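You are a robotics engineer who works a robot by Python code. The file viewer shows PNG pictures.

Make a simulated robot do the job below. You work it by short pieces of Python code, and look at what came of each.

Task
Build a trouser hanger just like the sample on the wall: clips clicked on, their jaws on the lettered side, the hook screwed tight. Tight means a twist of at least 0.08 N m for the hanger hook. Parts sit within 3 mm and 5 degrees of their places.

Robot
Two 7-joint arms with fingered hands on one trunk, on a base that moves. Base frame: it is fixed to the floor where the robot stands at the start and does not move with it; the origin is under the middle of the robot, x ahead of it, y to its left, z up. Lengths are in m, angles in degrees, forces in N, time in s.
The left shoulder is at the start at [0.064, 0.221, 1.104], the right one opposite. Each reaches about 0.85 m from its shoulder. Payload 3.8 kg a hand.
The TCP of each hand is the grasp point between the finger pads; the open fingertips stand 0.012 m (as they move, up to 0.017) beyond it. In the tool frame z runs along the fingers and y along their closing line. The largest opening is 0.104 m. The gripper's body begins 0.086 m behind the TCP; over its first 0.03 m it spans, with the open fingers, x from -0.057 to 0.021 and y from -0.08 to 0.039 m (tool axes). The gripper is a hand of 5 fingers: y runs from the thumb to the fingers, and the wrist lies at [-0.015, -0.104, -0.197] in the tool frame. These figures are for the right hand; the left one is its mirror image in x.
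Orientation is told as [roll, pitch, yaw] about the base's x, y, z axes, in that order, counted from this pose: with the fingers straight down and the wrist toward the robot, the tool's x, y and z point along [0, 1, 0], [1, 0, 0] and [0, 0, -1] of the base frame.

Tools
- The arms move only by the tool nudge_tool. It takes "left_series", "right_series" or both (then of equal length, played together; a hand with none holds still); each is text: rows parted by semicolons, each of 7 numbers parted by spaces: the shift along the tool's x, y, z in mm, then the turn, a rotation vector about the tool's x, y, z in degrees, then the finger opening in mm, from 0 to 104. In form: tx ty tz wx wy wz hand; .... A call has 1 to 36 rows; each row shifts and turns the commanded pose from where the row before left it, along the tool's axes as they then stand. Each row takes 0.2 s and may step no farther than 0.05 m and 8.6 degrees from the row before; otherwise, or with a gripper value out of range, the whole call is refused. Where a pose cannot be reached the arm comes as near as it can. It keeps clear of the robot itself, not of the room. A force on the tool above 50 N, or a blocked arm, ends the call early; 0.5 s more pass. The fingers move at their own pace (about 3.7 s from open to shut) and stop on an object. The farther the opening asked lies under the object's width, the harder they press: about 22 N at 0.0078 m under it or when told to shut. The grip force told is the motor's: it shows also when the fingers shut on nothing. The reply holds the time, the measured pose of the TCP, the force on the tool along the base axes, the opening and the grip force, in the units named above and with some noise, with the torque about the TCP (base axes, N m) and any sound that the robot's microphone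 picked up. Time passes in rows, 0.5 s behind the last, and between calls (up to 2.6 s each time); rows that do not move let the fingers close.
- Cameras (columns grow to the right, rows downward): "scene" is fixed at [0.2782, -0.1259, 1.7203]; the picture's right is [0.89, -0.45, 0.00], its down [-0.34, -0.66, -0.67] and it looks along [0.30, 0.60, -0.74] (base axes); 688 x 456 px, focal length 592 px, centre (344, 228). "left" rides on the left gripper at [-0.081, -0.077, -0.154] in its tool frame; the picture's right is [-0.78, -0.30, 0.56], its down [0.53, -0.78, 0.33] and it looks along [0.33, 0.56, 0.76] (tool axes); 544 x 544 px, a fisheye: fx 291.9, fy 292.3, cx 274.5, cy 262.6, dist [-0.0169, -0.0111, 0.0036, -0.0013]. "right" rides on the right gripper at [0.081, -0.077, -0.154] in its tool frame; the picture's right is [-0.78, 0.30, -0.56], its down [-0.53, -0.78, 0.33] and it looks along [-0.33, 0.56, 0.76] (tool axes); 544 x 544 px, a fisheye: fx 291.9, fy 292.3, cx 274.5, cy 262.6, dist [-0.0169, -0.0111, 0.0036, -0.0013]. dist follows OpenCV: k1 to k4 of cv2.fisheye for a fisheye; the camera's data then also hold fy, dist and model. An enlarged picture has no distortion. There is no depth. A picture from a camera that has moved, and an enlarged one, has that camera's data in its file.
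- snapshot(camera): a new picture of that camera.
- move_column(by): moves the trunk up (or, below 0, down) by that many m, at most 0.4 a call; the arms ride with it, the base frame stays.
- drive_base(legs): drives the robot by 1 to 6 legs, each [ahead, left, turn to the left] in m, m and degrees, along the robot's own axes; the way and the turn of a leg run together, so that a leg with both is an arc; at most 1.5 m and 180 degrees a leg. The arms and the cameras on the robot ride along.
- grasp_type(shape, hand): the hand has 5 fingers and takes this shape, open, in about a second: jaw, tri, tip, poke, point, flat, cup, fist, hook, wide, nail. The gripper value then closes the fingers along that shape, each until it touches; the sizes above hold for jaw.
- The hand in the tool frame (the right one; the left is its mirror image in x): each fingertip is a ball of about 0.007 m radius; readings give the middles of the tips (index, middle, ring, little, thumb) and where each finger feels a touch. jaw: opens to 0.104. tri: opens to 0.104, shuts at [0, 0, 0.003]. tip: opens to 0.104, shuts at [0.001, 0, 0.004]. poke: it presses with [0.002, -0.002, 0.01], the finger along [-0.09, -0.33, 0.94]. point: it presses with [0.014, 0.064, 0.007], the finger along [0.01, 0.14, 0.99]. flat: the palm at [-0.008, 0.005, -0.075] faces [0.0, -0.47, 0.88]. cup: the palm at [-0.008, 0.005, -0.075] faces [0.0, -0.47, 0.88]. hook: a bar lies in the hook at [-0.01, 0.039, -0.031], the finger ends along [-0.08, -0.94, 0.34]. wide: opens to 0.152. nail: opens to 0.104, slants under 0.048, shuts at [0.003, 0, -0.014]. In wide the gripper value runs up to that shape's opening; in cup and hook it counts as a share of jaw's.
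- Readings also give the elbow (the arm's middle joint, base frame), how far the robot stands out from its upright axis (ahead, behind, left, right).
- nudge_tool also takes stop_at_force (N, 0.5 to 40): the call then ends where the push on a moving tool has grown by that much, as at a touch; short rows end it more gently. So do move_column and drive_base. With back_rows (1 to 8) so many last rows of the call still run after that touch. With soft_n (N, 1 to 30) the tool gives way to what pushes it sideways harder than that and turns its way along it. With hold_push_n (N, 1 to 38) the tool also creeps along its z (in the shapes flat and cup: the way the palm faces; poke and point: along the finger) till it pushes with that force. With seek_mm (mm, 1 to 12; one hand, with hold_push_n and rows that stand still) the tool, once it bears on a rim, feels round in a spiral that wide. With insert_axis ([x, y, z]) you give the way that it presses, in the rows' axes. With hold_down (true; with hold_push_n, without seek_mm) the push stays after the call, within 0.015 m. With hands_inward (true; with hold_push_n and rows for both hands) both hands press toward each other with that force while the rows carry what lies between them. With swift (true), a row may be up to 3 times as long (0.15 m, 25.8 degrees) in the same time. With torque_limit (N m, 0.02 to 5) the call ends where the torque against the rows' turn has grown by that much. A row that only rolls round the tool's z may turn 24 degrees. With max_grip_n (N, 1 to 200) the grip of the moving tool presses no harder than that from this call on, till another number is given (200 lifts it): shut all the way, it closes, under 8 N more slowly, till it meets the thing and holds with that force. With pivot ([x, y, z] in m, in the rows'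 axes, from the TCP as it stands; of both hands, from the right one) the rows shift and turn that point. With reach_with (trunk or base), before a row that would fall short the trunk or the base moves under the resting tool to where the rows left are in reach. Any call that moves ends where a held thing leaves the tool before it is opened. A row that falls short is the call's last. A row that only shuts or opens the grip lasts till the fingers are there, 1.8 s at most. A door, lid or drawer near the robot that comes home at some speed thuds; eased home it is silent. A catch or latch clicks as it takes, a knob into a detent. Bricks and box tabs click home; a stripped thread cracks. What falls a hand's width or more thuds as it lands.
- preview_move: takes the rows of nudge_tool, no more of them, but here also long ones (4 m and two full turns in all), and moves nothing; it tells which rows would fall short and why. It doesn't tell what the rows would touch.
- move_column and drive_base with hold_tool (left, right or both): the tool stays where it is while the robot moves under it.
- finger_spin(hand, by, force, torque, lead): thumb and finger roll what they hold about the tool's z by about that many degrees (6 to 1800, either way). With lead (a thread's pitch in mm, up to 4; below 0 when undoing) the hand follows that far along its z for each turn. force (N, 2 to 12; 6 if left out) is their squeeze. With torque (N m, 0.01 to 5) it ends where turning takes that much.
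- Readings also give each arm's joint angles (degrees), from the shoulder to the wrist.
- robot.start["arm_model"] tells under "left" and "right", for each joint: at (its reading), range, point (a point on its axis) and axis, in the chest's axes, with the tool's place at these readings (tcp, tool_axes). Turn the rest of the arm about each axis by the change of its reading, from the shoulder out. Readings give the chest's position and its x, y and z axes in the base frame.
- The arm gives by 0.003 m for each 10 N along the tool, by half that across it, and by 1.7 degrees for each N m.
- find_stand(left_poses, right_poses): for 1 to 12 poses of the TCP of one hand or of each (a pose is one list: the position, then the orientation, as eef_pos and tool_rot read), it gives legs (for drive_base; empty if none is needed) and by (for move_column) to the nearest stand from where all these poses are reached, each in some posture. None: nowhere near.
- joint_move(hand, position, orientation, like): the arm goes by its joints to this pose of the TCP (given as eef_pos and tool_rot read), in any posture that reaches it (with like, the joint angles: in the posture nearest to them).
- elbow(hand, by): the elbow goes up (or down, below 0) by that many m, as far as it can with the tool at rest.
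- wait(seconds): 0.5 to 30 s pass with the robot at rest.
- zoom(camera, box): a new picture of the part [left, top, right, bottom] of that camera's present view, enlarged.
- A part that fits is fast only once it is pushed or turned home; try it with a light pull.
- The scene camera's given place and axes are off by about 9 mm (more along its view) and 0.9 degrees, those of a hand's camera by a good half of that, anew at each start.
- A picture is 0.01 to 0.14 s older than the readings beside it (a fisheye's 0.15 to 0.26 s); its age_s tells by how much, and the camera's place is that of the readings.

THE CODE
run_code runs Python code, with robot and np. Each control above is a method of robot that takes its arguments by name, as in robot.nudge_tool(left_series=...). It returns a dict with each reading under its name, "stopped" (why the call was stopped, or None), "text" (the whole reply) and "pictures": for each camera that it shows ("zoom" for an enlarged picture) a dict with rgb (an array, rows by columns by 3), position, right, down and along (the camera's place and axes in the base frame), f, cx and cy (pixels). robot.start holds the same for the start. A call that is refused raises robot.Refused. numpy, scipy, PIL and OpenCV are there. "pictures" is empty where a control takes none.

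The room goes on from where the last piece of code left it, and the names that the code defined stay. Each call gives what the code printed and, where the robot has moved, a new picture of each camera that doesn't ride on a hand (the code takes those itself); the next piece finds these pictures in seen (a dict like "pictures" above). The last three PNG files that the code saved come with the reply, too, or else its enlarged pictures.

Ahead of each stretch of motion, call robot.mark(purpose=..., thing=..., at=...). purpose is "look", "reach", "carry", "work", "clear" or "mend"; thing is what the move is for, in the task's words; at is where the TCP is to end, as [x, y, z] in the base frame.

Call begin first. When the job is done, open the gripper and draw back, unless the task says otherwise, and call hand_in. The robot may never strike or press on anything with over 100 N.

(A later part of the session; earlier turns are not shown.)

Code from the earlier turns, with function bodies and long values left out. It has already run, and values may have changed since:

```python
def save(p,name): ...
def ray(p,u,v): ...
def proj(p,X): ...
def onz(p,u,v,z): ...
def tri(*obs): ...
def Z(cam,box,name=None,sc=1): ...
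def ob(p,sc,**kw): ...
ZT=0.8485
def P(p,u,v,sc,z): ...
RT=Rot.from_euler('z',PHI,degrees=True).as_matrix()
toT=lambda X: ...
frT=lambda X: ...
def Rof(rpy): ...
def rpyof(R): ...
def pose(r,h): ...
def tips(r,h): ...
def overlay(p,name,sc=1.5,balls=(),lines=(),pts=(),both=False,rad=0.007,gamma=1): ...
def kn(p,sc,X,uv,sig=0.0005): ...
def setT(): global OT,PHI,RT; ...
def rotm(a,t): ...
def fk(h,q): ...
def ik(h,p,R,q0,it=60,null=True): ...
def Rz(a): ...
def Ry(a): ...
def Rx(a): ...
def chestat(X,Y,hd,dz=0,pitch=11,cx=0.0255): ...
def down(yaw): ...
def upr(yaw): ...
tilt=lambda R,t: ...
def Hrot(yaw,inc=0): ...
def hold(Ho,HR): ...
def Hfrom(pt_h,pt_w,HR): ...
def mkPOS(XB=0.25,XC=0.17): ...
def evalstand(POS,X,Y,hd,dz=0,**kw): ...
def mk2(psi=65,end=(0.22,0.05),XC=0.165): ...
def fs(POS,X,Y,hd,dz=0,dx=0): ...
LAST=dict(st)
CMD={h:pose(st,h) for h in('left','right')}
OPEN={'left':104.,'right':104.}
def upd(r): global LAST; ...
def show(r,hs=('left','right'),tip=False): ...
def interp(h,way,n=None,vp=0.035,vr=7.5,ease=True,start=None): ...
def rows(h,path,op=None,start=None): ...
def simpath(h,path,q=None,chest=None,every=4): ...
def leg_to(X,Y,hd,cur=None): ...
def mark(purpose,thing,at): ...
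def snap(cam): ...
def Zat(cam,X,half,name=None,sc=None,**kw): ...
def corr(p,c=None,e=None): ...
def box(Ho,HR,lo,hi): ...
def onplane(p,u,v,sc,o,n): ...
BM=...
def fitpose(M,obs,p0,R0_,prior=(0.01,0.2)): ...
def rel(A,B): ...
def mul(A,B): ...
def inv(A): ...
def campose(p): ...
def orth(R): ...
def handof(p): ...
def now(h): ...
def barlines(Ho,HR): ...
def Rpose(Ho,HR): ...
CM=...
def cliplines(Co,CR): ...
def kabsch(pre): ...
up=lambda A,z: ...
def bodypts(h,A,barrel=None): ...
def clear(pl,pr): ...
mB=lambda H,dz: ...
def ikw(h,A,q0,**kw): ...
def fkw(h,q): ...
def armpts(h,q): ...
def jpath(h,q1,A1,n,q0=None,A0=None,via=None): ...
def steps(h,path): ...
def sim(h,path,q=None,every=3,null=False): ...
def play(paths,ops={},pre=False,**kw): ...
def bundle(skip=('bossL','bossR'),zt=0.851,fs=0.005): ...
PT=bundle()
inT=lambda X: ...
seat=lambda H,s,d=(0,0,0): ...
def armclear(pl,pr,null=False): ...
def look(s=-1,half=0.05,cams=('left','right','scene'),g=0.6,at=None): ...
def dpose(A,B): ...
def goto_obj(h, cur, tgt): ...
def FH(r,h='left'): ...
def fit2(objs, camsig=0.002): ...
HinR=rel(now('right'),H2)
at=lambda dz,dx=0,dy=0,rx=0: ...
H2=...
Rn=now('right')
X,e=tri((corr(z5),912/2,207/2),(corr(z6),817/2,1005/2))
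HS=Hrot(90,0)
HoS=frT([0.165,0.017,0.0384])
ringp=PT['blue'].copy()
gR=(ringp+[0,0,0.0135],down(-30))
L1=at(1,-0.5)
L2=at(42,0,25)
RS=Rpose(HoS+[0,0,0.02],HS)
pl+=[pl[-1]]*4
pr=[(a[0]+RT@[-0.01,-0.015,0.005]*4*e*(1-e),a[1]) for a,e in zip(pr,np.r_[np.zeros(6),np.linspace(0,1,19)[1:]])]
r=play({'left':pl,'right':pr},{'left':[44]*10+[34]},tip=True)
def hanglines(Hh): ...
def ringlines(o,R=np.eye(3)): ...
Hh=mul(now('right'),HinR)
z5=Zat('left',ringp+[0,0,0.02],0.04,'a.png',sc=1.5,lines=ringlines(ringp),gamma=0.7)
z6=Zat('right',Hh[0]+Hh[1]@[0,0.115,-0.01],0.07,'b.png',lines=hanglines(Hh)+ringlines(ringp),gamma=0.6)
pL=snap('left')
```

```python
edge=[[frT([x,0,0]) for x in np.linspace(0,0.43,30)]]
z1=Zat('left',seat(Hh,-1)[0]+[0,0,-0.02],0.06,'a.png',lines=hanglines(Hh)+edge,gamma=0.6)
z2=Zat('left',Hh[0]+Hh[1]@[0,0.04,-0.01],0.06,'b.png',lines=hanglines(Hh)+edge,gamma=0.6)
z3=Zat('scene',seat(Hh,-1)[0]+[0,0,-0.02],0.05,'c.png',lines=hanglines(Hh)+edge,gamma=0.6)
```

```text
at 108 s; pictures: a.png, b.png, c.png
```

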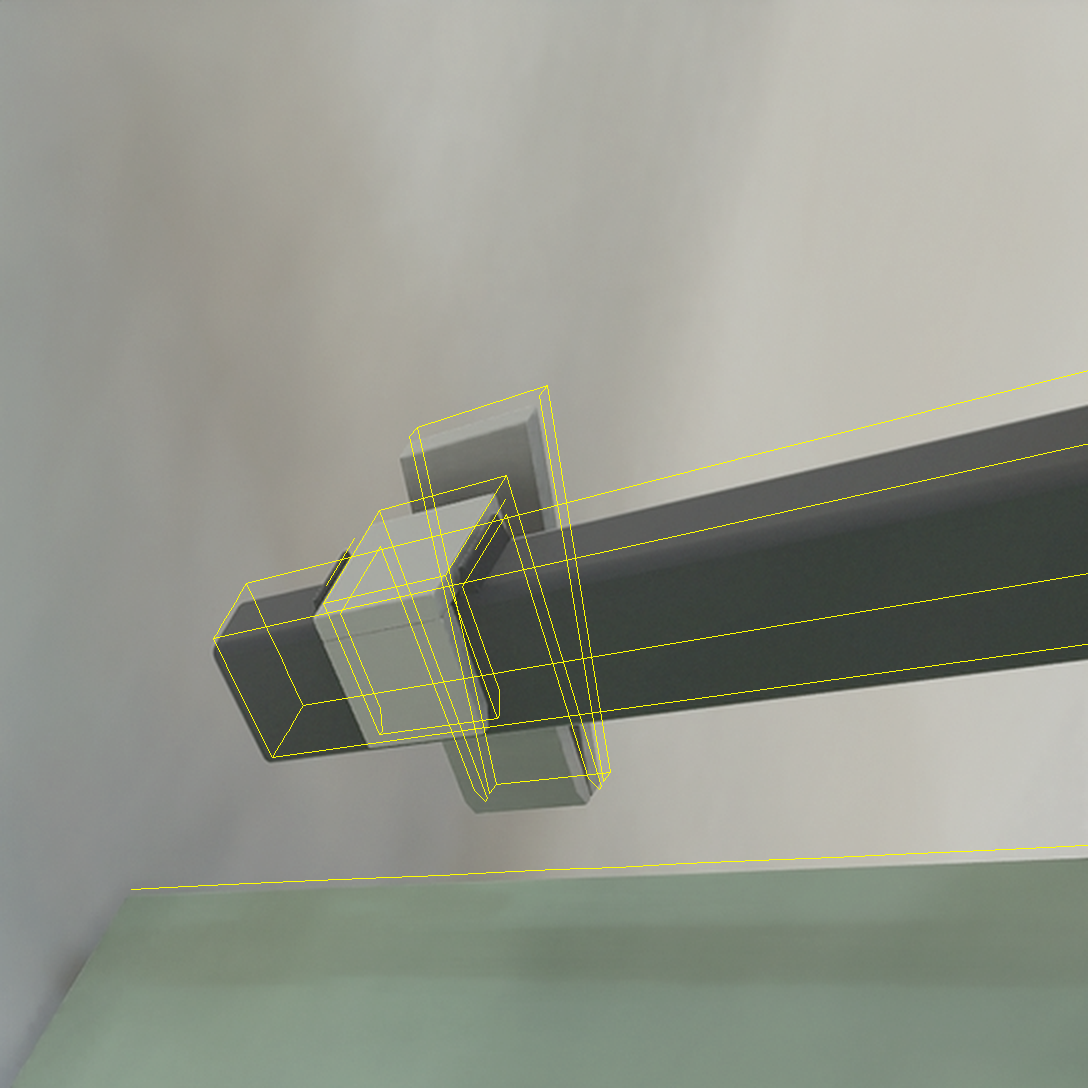

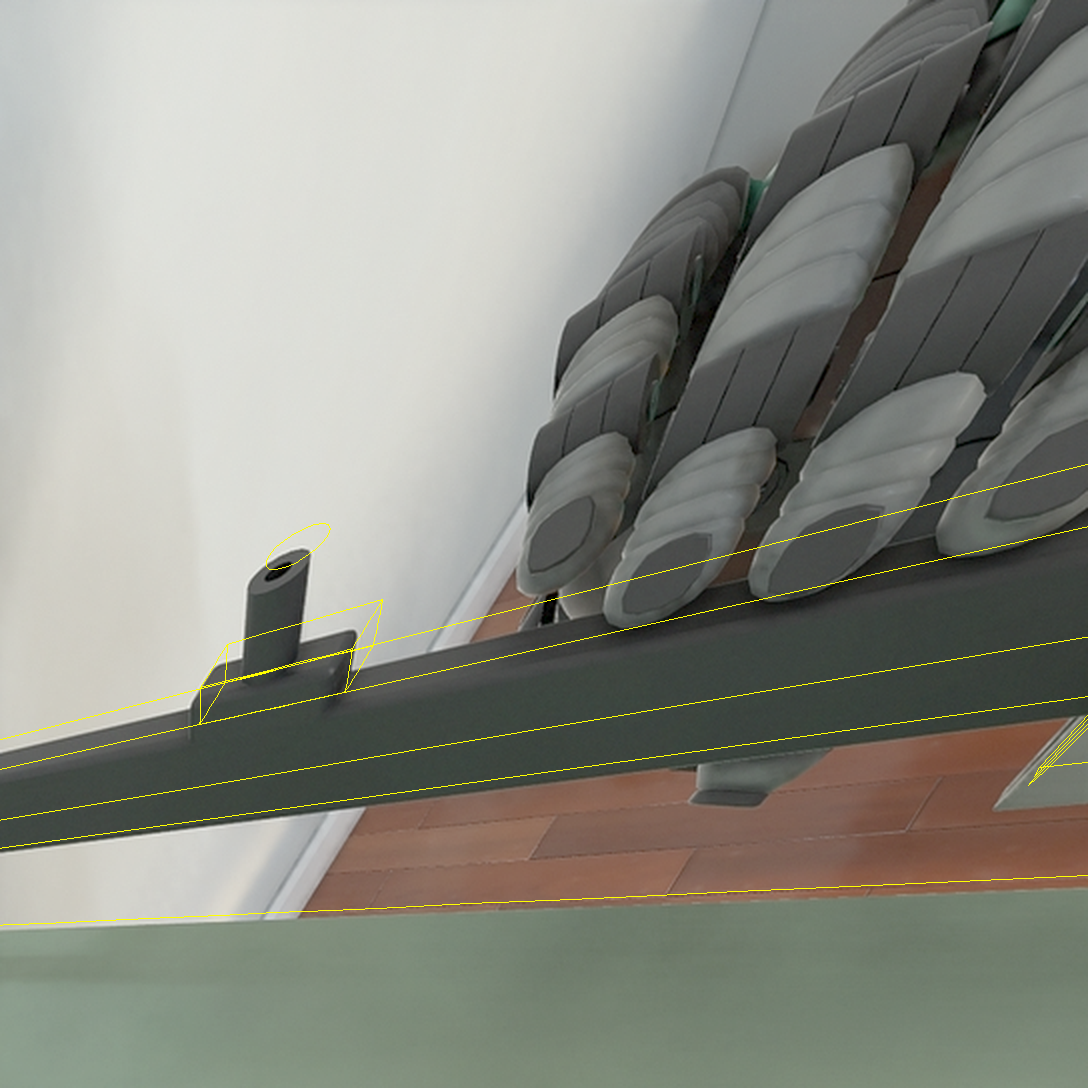

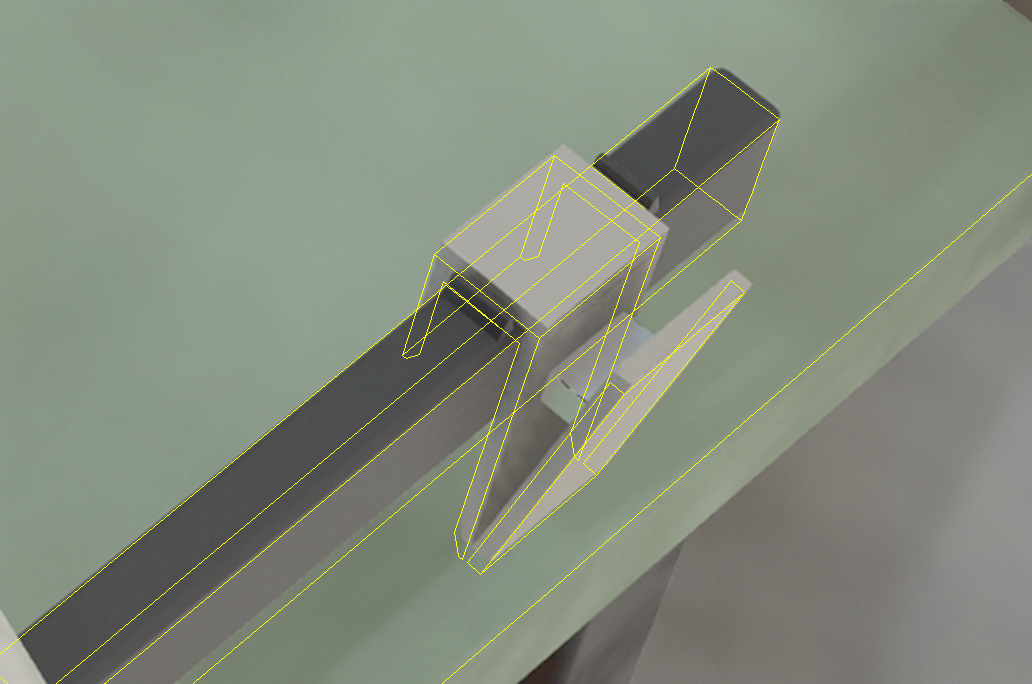

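```python
HM=dict(BM)
for k,v in CM.items(): HM['L'+k]=tuple(np.array(v)+[0,125.3,11.8]); HM['R'+k]=tuple(np.array(v)+[0,-125.3,11.8])
H2,=fit2([(HM,[(z1,2,dict(Rub=(438,589),Rubb=(313,616),Ruf=(495,494),Rlev=(538,406),Rlevib=(400,458),Rlpt=(586,804),Rlptb=(477,814))),(z2,2,dict(spig=(279,571))),(z3,1.5,dict(Rub=(445,244),Rubb=(563,145),Rufb=(669,229),Ruf=(548,330),Rlevb=(752,282),Rjaw=(485,571))),
 (z6,2,dict(Llev=(654,201),Llevb=(789,292),Llpt=(433,529),Llptb=(592,623)))],Hh,(0.01,0.05))])
print(toT(H2[0]),dpose((HoS,HS),H2)); HinR=rel(now('right'),H2); RinH=inv(HinR)
HoS=frT([0.168,0.019,0.0384])
RS=goto_obj('right',H2,(HoS+[0,0,-0.003],Hrot(90,0.7)))
ringL=P(z5,427,414,1.5,ZT+0.016); ringL[2]=ZT; print('ring offset',toT(ringL)-toT(ringp))
dL=CMD['left'][0]-now('left')[0]; gR=(ringL+dL+[0,0,0.0135]+gR[1]@[0,-0.001,0],gR[1])
pr=interp('right',[up(RS,0.012),RS],n=7,vp=0.005); pl=interp('left',[gR],n=6)+[gR]*3
r=play({'left':pl,'right':pr},tip=True)
z5=Zat('left',ringp+[0,0,0.01],0.035,'a.png',sc=1.5,lines=ringlines(ringL),gamma=0.7)
z1=Zat('left',HoS+RT@[0.05,0,-0.02],0.12,'b.png',lines=hanglines((HoS,HS))+edge,gamma=0.6)
z6=Zat('right',HoS+HS@[0,0.11,-0.02],0.06,'c.png',lines=hanglines((HoS,HS))+edge,gamma=0.6)
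```

```text
resid [-0.5  0.6  0.4  0.3  0.1  0.1 -0.1  0.1  0.3 -0.7  0.2  0.1 -0.3 -0.2
 -0.1 -0.4 -0.4  0.1  0.1  0.1 -0.   0.1 -0.1  0.   0.1  0.3  0.3 -1.
  0.3  0.  -0.2 -0.1 -0.2  0.3  0.1 -0.2] {'left': [-0.5, -0.6, 2.5], 'right': [-0.1, 0.4, -1.9], 'scene': [0.6, 0.2, -0.4]}
[0.1654 0.015  0.0615] (array([-2. , -0.4, 23.1]), array([ 0.1, -0.1, -0.2]))
ring offset [-0.0022  0.0012  0.    ]
t 109.8 stopped: None
left T [202.9 256.5  13.5] rot [-0.3, 0.0, -17.0] F [0.8, 1.6, -0.3] M [-0.01, -0.01, 0.02] gap 0.0337 g 0.0 q [ 104.   66. -122.   94.  109.  -31.  -26.] err [-1.4  0.1 -0.4] [-0.3  0.1 -0.1]
  tips [[-8.0, 24.1, 4.1], [8.7, 25.0, 4.3], [24.1, -6.7, -55.0], [37.1, -8.1, -62.0], [0.5, -24.6, 3.2]]
right T [85.  14.5 35.4] rot [-111.4, -85.2, -140.8] F [0.0, 0.5, 2.0] M [-0.01, 0.02, -0.02] gap 0.0194 g 21.2 q [ 47.  28. -96.  73.  31.  79.  15.] err [-1.8 -1.1  1.7] [-0.1 -0.2 -0.1]
  tips [[6.5, 17.7, 4.3], [-10.9, 17.2, 4.1], [-27.4, 16.8, 0.9], [-42.7, 15.7, -11.6], [0.2, -15.9, 1.7]]
{'left_mean force': [-0.23, 0.09, 0.06], 'right_mean force': [0.02, 0.19, 3.21], 'right_touch': [[0.0066, 0.0129, 0.0034], [-0.0117, 0.012, 0.0037], [-0.0274, 0.0117, 0.001], None, [-0.0009, -0.0108, 0.0021]], "left joints allow a turn about the tool's z of": [140.0, 0.0], "right joints allow a turn about the tool's z of": [300.0, -180.0]}
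at 110 s; pictures: scene, a.png, b.png, c.png
```

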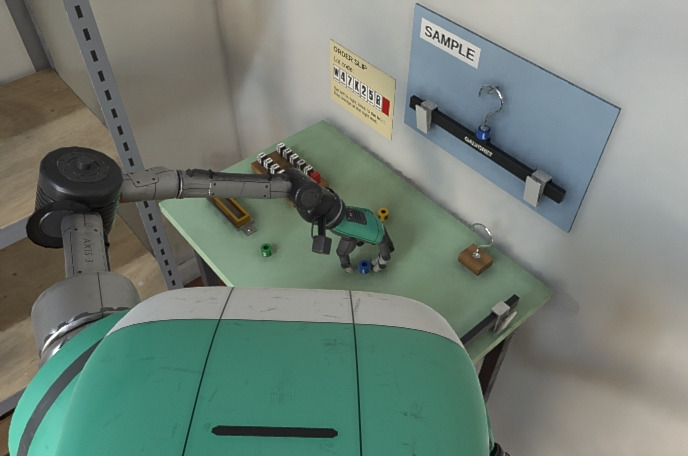

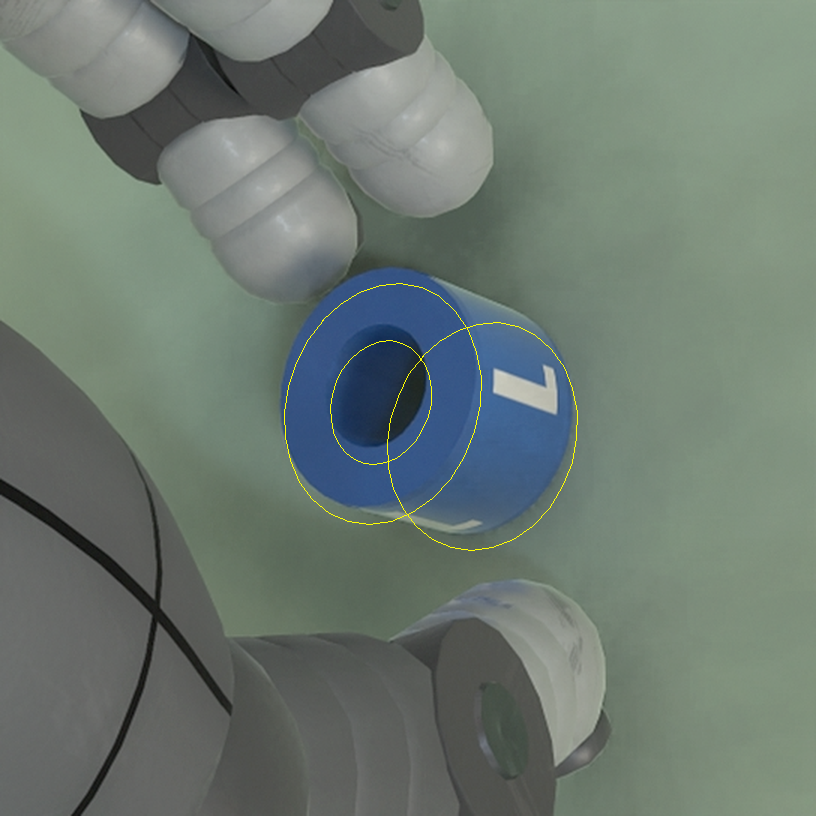

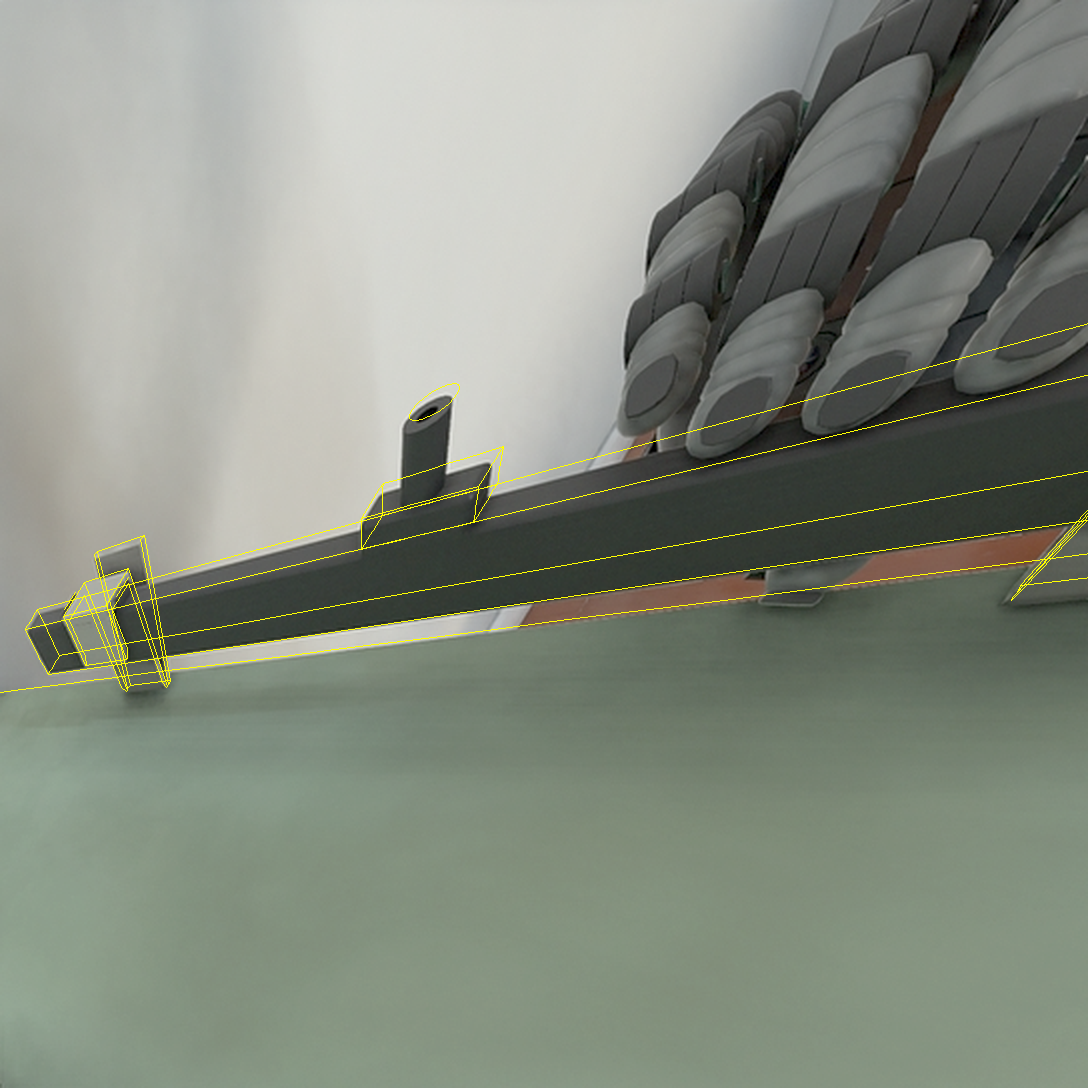

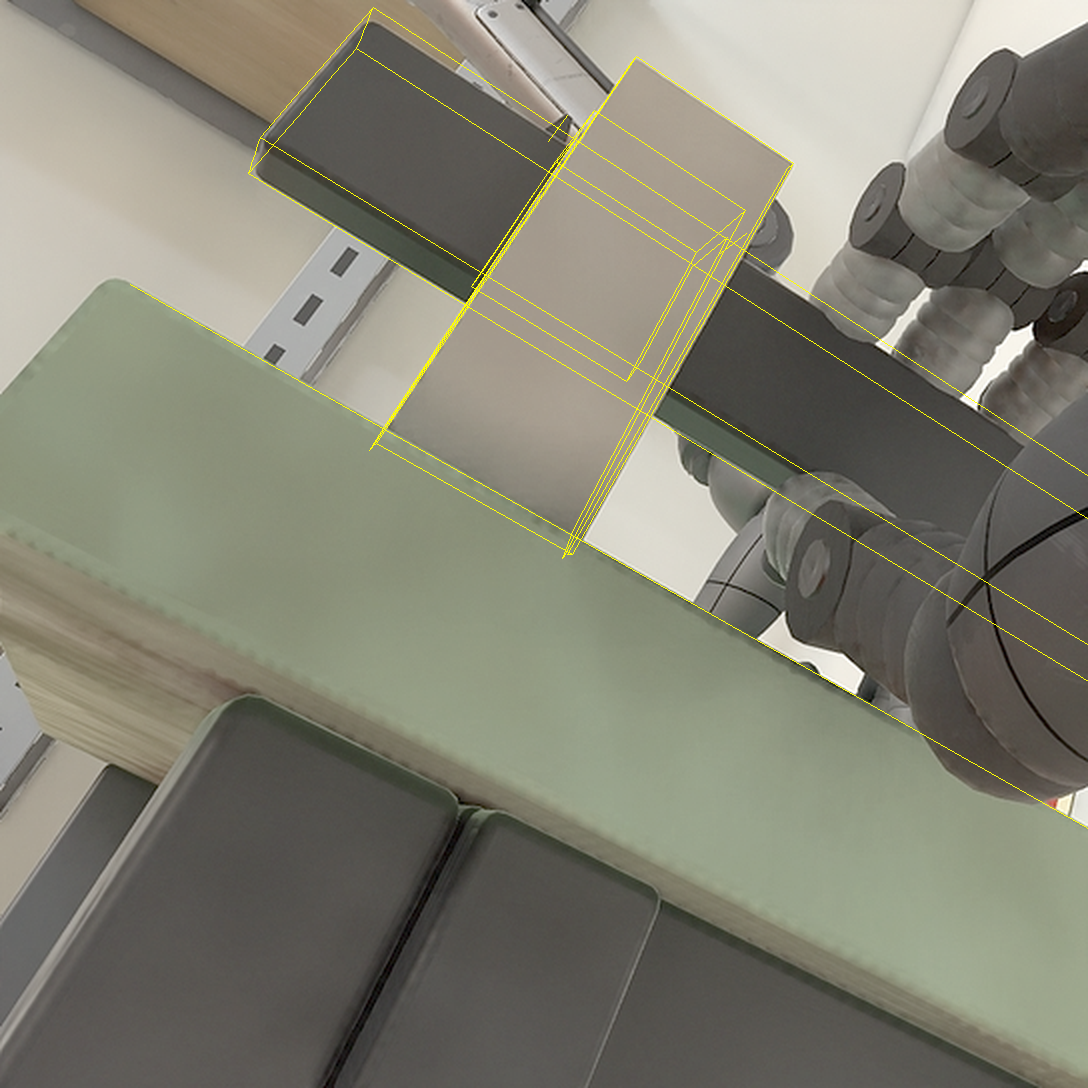

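```python
import inspect
p=snap('left')
from PIL import Image
Image.fromarray(p['rgb']).resize((1088,1088),Image.LANCZOS).save('l.png')
print(OPEN, toT(CMD['left'][0]))
```

```text
{'left': 34, 'right': 12} [0.2042 0.2561 0.0139]
at 110 s; pictures: l.png
```

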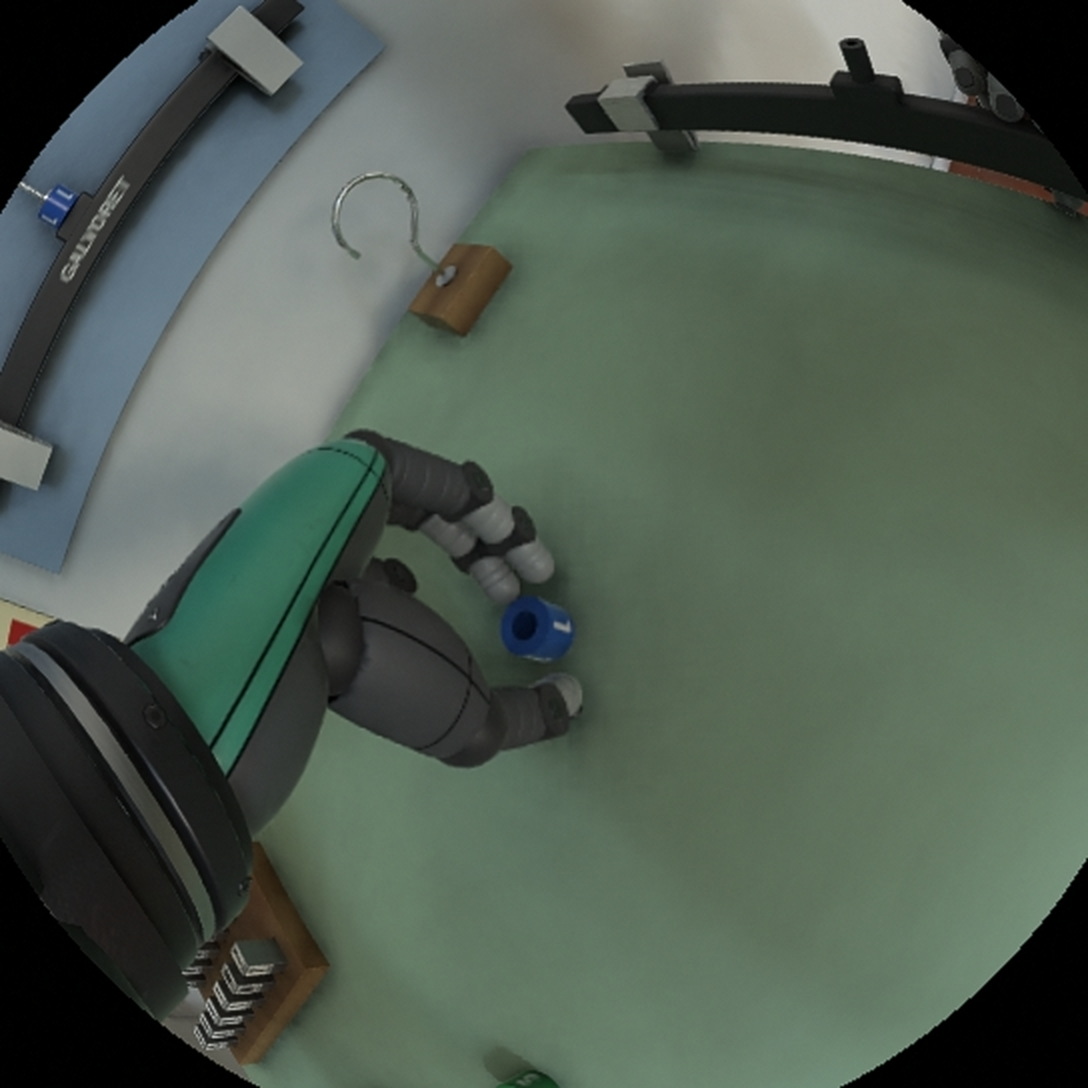

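```python
print(np.round(np.array([toT(t) for t in tips(LAST,'left')])*1000,1))
z1=Zat('left',frT([0.205,0.256,0.008]),0.04,'a.png',lines=ringlines(frT([0.205,0.256,0])),balls=list(tips(LAST,'left')))
zh1=Zat('left',frT([0.374,0.134,0.06]),0.06,'b.png')
zh2=Zat('scene',frT([0.374,0.134,0.06]),0.06,'c.png')
```

```text
[[219.8 237.5   9.5]
 [228.9 251.5   9.2]
 [209.3 280.9  68.4]
 [214.7 292.9  75.3]
 [181.9 269.2  10.3]]
at 110 s; pictures: a.png, b.png, c.png
```

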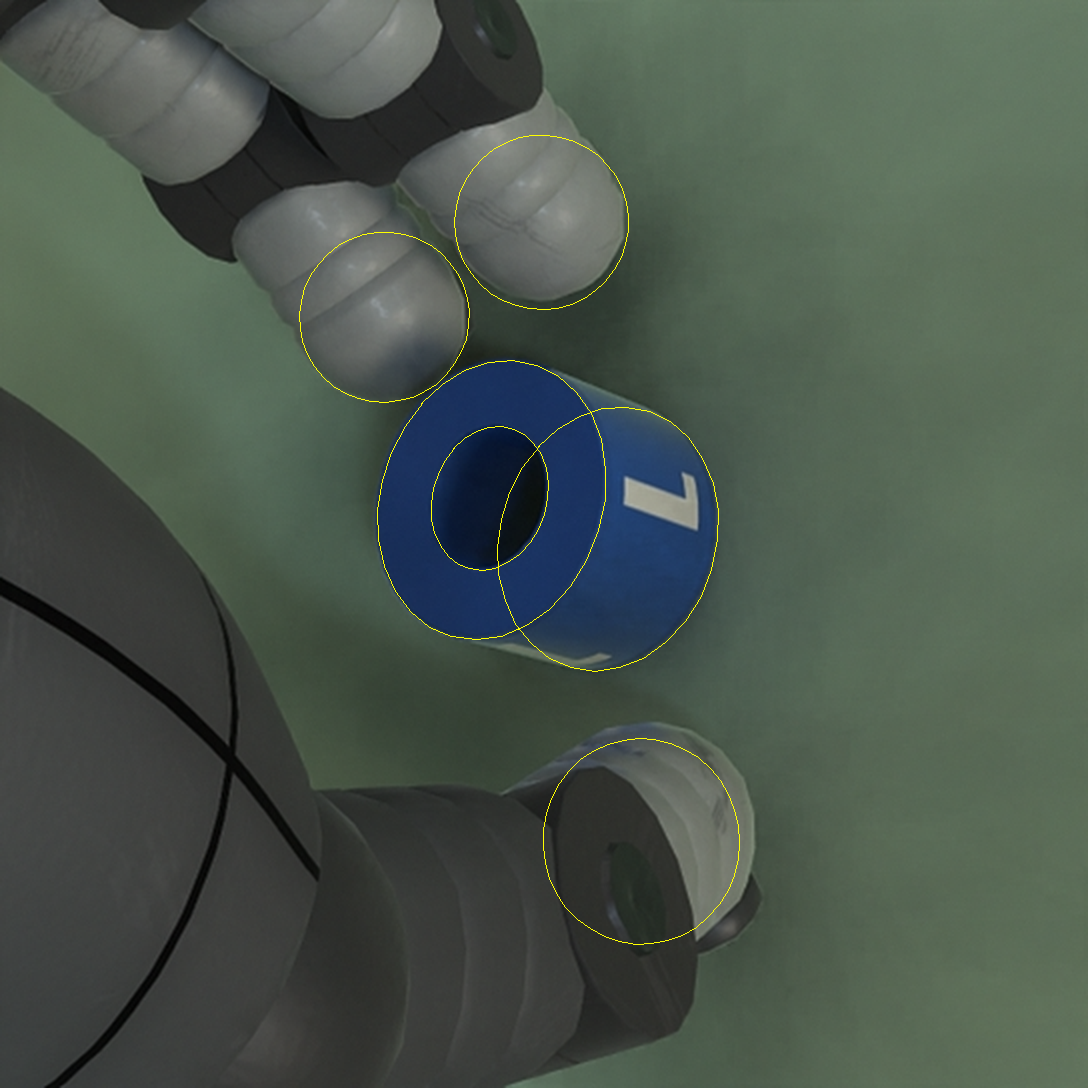

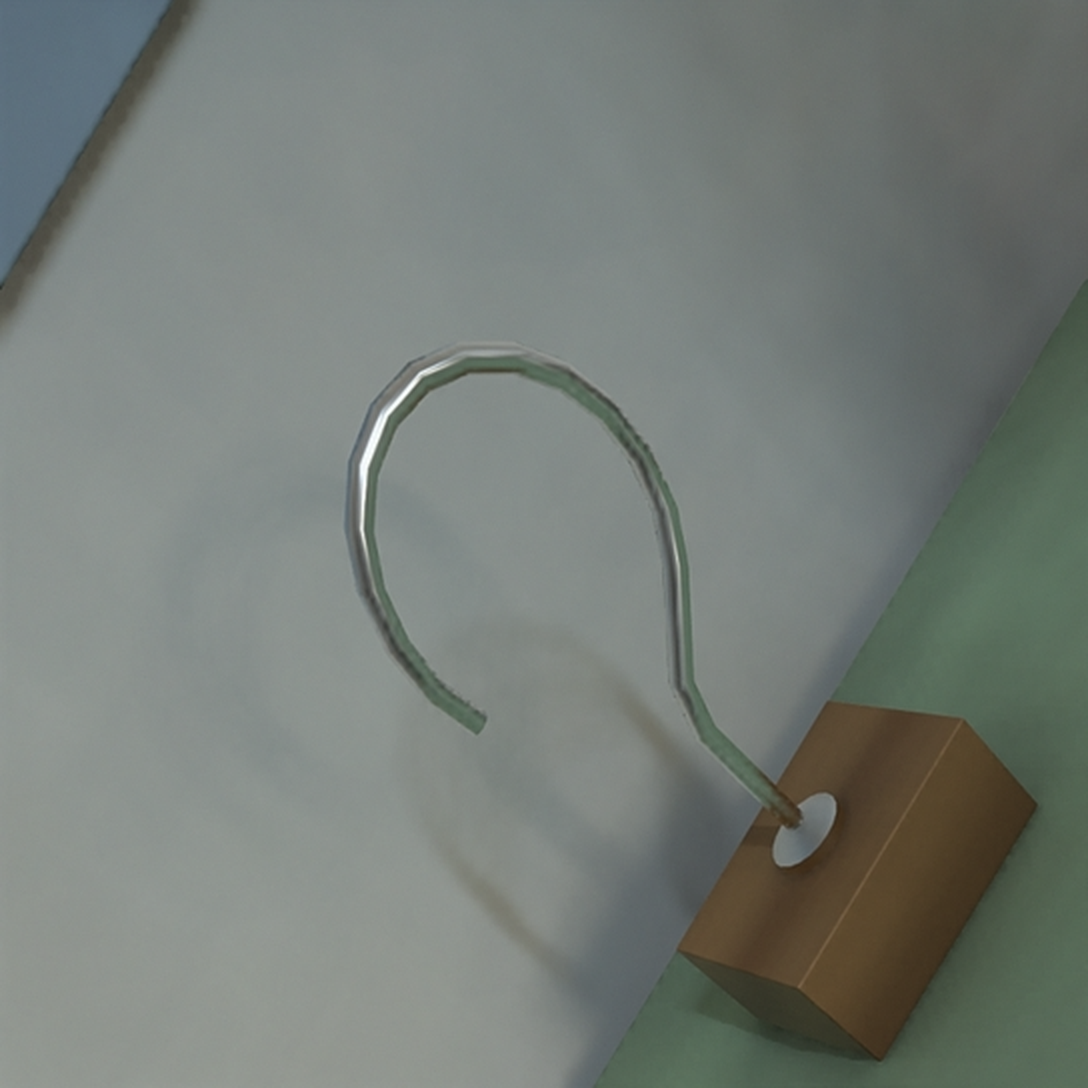

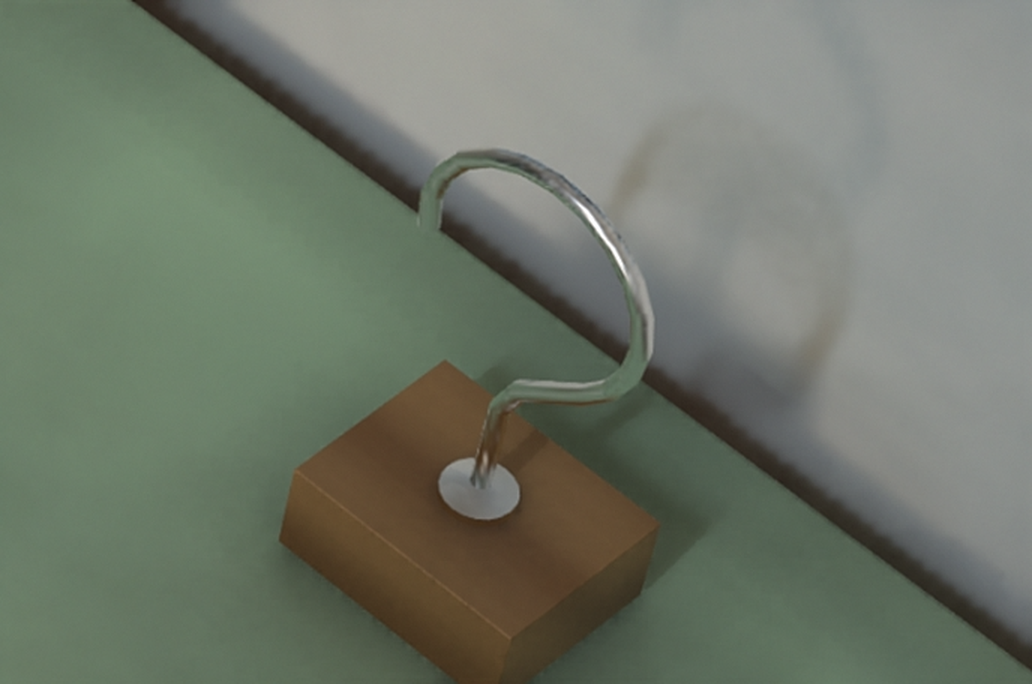

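```python
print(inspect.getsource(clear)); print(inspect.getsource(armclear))
ringT=np.array([0,0.0012,0])  # ring axis in tool
Rp=down(-24)
spig=HoS+HS@np.array([0,0,0.0373])
def ringTCP(zb): # ring bottom at height zb (table)
    return (np.r_[spig[:2],ZT+zb+0.0135]-Rp@ringT,Rp)
Aab=ringTCP(0.0757+0.008)
path=interp('left',[up(CMD['left'],0.05),(frT([0.185,0.12,0.115]),down(-27)),up(Aab,0.012),Aab])
print(len(path),steps('left',path)); sim('left',path+[ringTCP(0.0584)]*2)
print(clear(ringTCP(0.0584),CMD['right']))
try: print(armclear([ringTCP(0.0584)],[CMD['right']]))
except Exception as e: print(e)
play({'left':path+[ringTCP(0.0584)]},{'left':11},pre=True)
```

```text
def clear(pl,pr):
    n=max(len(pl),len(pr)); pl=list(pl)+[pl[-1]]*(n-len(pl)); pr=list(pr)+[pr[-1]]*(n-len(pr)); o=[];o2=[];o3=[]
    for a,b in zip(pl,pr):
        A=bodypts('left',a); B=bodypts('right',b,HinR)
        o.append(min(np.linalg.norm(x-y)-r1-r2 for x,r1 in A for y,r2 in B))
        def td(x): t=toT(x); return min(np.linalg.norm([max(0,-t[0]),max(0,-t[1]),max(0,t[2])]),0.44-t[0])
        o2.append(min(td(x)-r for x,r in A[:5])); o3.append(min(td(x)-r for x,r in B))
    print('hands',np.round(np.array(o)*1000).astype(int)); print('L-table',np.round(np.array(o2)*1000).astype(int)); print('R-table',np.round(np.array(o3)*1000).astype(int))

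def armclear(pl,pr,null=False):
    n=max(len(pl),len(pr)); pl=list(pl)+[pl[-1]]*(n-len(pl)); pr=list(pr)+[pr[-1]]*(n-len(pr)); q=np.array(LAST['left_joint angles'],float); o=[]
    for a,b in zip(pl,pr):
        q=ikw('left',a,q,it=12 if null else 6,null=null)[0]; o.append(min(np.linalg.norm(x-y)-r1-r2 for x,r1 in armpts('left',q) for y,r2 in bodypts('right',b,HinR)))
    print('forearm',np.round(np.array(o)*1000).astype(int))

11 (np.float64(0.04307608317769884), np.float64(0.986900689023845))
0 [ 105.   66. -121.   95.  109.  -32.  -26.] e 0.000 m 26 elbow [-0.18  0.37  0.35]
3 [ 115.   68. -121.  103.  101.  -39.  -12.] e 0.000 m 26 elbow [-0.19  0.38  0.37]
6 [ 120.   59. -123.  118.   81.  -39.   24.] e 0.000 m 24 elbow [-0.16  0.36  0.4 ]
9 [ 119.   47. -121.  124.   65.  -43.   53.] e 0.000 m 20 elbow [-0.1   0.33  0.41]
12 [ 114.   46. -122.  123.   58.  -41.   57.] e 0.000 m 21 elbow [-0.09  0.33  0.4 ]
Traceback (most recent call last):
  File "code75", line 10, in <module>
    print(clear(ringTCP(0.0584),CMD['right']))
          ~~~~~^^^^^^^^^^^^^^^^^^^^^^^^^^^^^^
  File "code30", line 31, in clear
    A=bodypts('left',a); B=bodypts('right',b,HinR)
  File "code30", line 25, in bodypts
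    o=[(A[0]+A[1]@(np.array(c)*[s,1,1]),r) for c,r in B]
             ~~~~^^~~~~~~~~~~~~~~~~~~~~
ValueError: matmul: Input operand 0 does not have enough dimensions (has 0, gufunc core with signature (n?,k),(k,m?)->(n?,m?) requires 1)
at 110 s; pictures: none, as the robot has not moved
```

```python
full=path+interp('left',[ringTCP(0.0584)],start=Aab,n=2)
clear(full,[CMD['right']]); armclear(full,[CMD['right']])
play({'left':full},{'left':11},pre=True)
print(np.round(np.array([toT(t) for t in tips(LAST,'right')])*1000,1))
print(np.round(RT.T@CMD['right'][1],2), toT(CMD['right'][0]))
```

```text
hands [191 197 198 178 147 115  88  60  46  39  31  18   6]
L-table [ 68  98 119 135 148 156 158 157 155 151 140 128 115]
R-table [13 13 13 13 13 13 13 13 13 13 13 13 13]
forearm [280 297 305 296 275 251 229 204 185 177 167 156 144]
13 rows: every row is in reach
left fingertips at the last pose, as now bent (base frame): [[0.67, 0.221, 0.919], [0.674, 0.238, 0.919], [0.646, 0.26, 0.978], [0.647, 0.271, 0.985], [0.623, 0.238, 0.92]]
[[ 76.8  17.6  52.7]
 [ 94.2  18.8  53.5]
 [110.9  17.   54.3]
 [127.2   5.8  54.1]
 [ 85.8  16.7  19.6]]
[[-0.99 -0.07 -0.08]
 [-0.08 -0.04  1.  ]
 [-0.07  1.    0.03]] [0.087  0.0151 0.0338]
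at 110 s; pictures: scene
```

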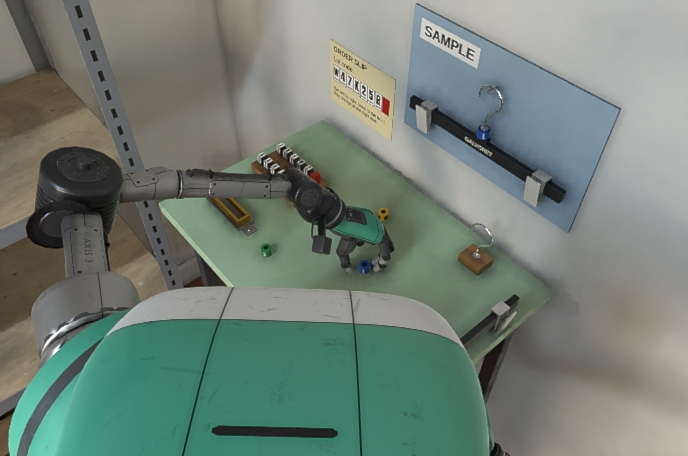

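```python
mark('reach','blue size ring L',CMD['left'][0])
r=play({'left':[CMD['left']]*2},{'left':[12,12]},tip=True)
print(r['text'][-900:])
zr0=Zat('left',frT([0.205,0.256,0.008]),0.04,'a.png',lines=ringlines(frT([0.205,0.256,0])),balls=list(tips(LAST,'left')))
```

```text
t 111.5 stopped: None
left T [203.  256.5  13.6] rot [-0.3, 0.0, -17.0] F [0.8, -0.2, 0.2] M [0.02, 0.0, 0.0] gap 0.0165 g 10.2 q [ 104.   66. -122.   94.  109.  -31.  -26.] err [-1.3  0.1 -0.3] [-0.3  0.1 -0.1]
  tips [[-7.9, 13.1, 2.9], [9.2, 14.4, 4.0], [24.6, -8.3, -62.4], [35.6, -6.8, -67.5], [-1.3, -14.0, 1.9]]
{'left_mean force': [-0.18, -0.06, 0.05], 'left_touch': [[-0.0051, 0.0089, 0.0034], [0.0064, 0.0099, 0.0026], None, None, [0.0005, -0.0081, 0.0022]], 'right_mean force': [0.05, 0.52, 2.95], 'right_touch': [[0.0061, 0.0129, 0.0037], [-0.0112, 0.012, 0.003], [-0.0273, 0.0116, 0.0012], None, [-0.0015, -0.0111, 0.0026]], "left joints allow a turn about the tool's z of": [140.0, 0.0]}
-85.1, -141.0]
right_contact_force: [-0.3, 0.0, 2.9]
right_mean force: [0.05, 0.52, 2.95]
right_moment: [0.02, -0.02, -0.03]
right_finger_gap: 0.0194
right_gripper_force: 21.2
right_shape: jaw
right_fingertips: [[0.0065, 0.0177, 0.0043], [-0.0109, 0.0172, 0.0041], [-0.0274, 0.0168, 0.0009], [-0.0427, 0.0157, -0.0116], [0.0002, -0.0159, 0.0017]]
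right_touch: [[0.0061, 0.0129, 0.0037], [-0.0112, 0.012, 0.003], [-0.0273, 0.0116, 0.0012], -, [-0.0015, -0.0111, 0.0026]]
right_joint angles: [47.4, 28.4, -95.9, 73.1, 30.9, 78.7, 15.3]
right_elbow: [0.6087, -0.2161, 0.9886]
left joints allow a turn about the tool's z of: [140.0, 0.0]
trunk travel left (down, up): [-0.267, 0.189]
robot x, y, heading: [0.2712, -0.0044, 25.2]
stands out: [0.587, 0.381, 0.548, 0.405]
chest position: [0.2685, -0.0078, 1.1955]
chest axes: [[0.9017, 0.4215, -0.096], [-0.4235, 0.9059, -0.0001], [0.0869, 0.0407, 0.9954]]
at 111 s; pictures: scene, a.png
```

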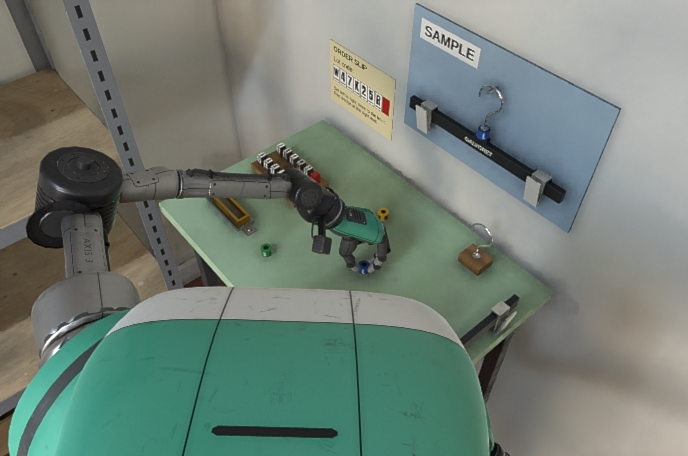

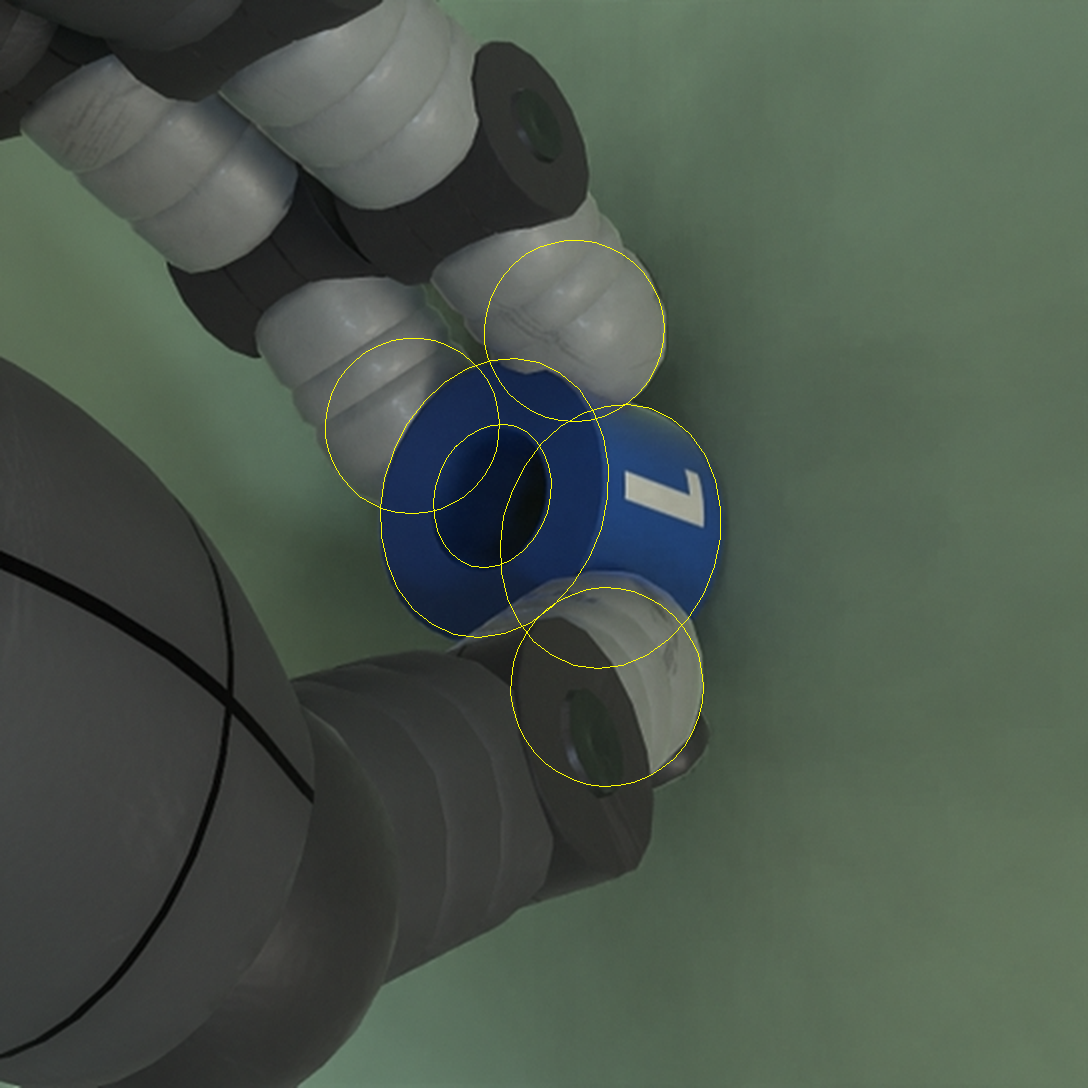

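```python
pm,Rm=pose(LAST,'left'); ringIn=Rm.T@(frT([0.205,0.256,0])-pm); print(ringIn)
ringT=np.r_[ringIn[:2],0]
Aab=ringTCP(0.0757+0.019)
path=interp('left',[up(CMD['left'],0.045),(frT([0.187,0.13,0.112]),down(-27)),Aab],n=13)
print(steps('left',path))
mark('carry','blue size ring L',ringTCP(0.0584)[0])
r=play({'left':path+[Aab]*2},{'left':12},tip=True); show(r,('right',))
pm,Rm=pose(LAST,'left')
zr1=Zat('left',spig+[0,0,0.012],0.045,'a.png',lines=ringlines(pm+Rm@ringIn)+hanglines((HoS,HS)),pts=[spig])
overlay(zr1,'b.png',2,gamma=0.6)
```

```text
[0.0007 0.0019 0.0136]
(np.float64(0.03362454486543152), np.float64(0.7199158994414155))
t 114.6 stopped: None
left T [167.   18.5 109.6] rot [-0.3, 0.1, -10.9] F [0.4, 0.7, 0.5] M [-0.02, 0.04, 0.03] gap 0.0142 g 6.2 q [ 117.   48. -119.  124.   65.  -44.   53.] err [ 1.2 -0.4  1.4] [-0.3  0.2  0. ]
  tips [[-9.5, 11.9, 3.9], [9.2, 14.4, 4.0], [25.1, -4.1, -64.5], [37.1, -5.9, -70.1], [0.2, -14.2, 3.4]]
{'left_mean force': [0.23, -0.44, -0.03], 'left_touch': [[-0.0046, 0.0084, 0.0046], [0.0055, 0.0103, 0.004], None, None, [0.0007, -0.0085, 0.0029]], 'right_mean force': [0.56, 0.5, 3.89], 'right_touch': [[0.0058, 0.0138, 0.0029], [-0.0114, 0.0117, 0.0019], [-0.0274, 0.0111, 0.0002], None, [0.0009, -0.0106, 0.0021]], "left joints allow a turn about the tool's z of": [200.0, -160.0]}
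t 114.6 stopped: None
right T [85.3 14.3 35.2] rot [-111.1, -85.2, -141.4] F [0.5, 0.6, 4.4] M [0.0, 0.0, -0.02] gap 0.0199 g 21.2 q [ 48.  28. -97.  73.  32.  79.  15.] err [-1.5 -1.2  1.5] [-0.1 -0.3 -0.4]
{'left_mean force': [0.23, -0.44, -0.03], 'left_touch': [[-0.0046, 0.0084, 0.0046], [0.0055, 0.0103, 0.004], None, None, [0.0007, -0.0085, 0.0029]], 'right_mean force': [0.56, 0.5, 3.89], 'right_touch': [[0.0058, 0.0138, 0.0029], [-0.0114, 0.0117, 0.0019], [-0.0274, 0.0111, 0.0002], None, [0.0009, -0.0106, 0.0021]], "left joints allow a turn about the tool's z of": [200.0, -160.0]}
at 115 s; pictures: scene, a.png, b.png
```

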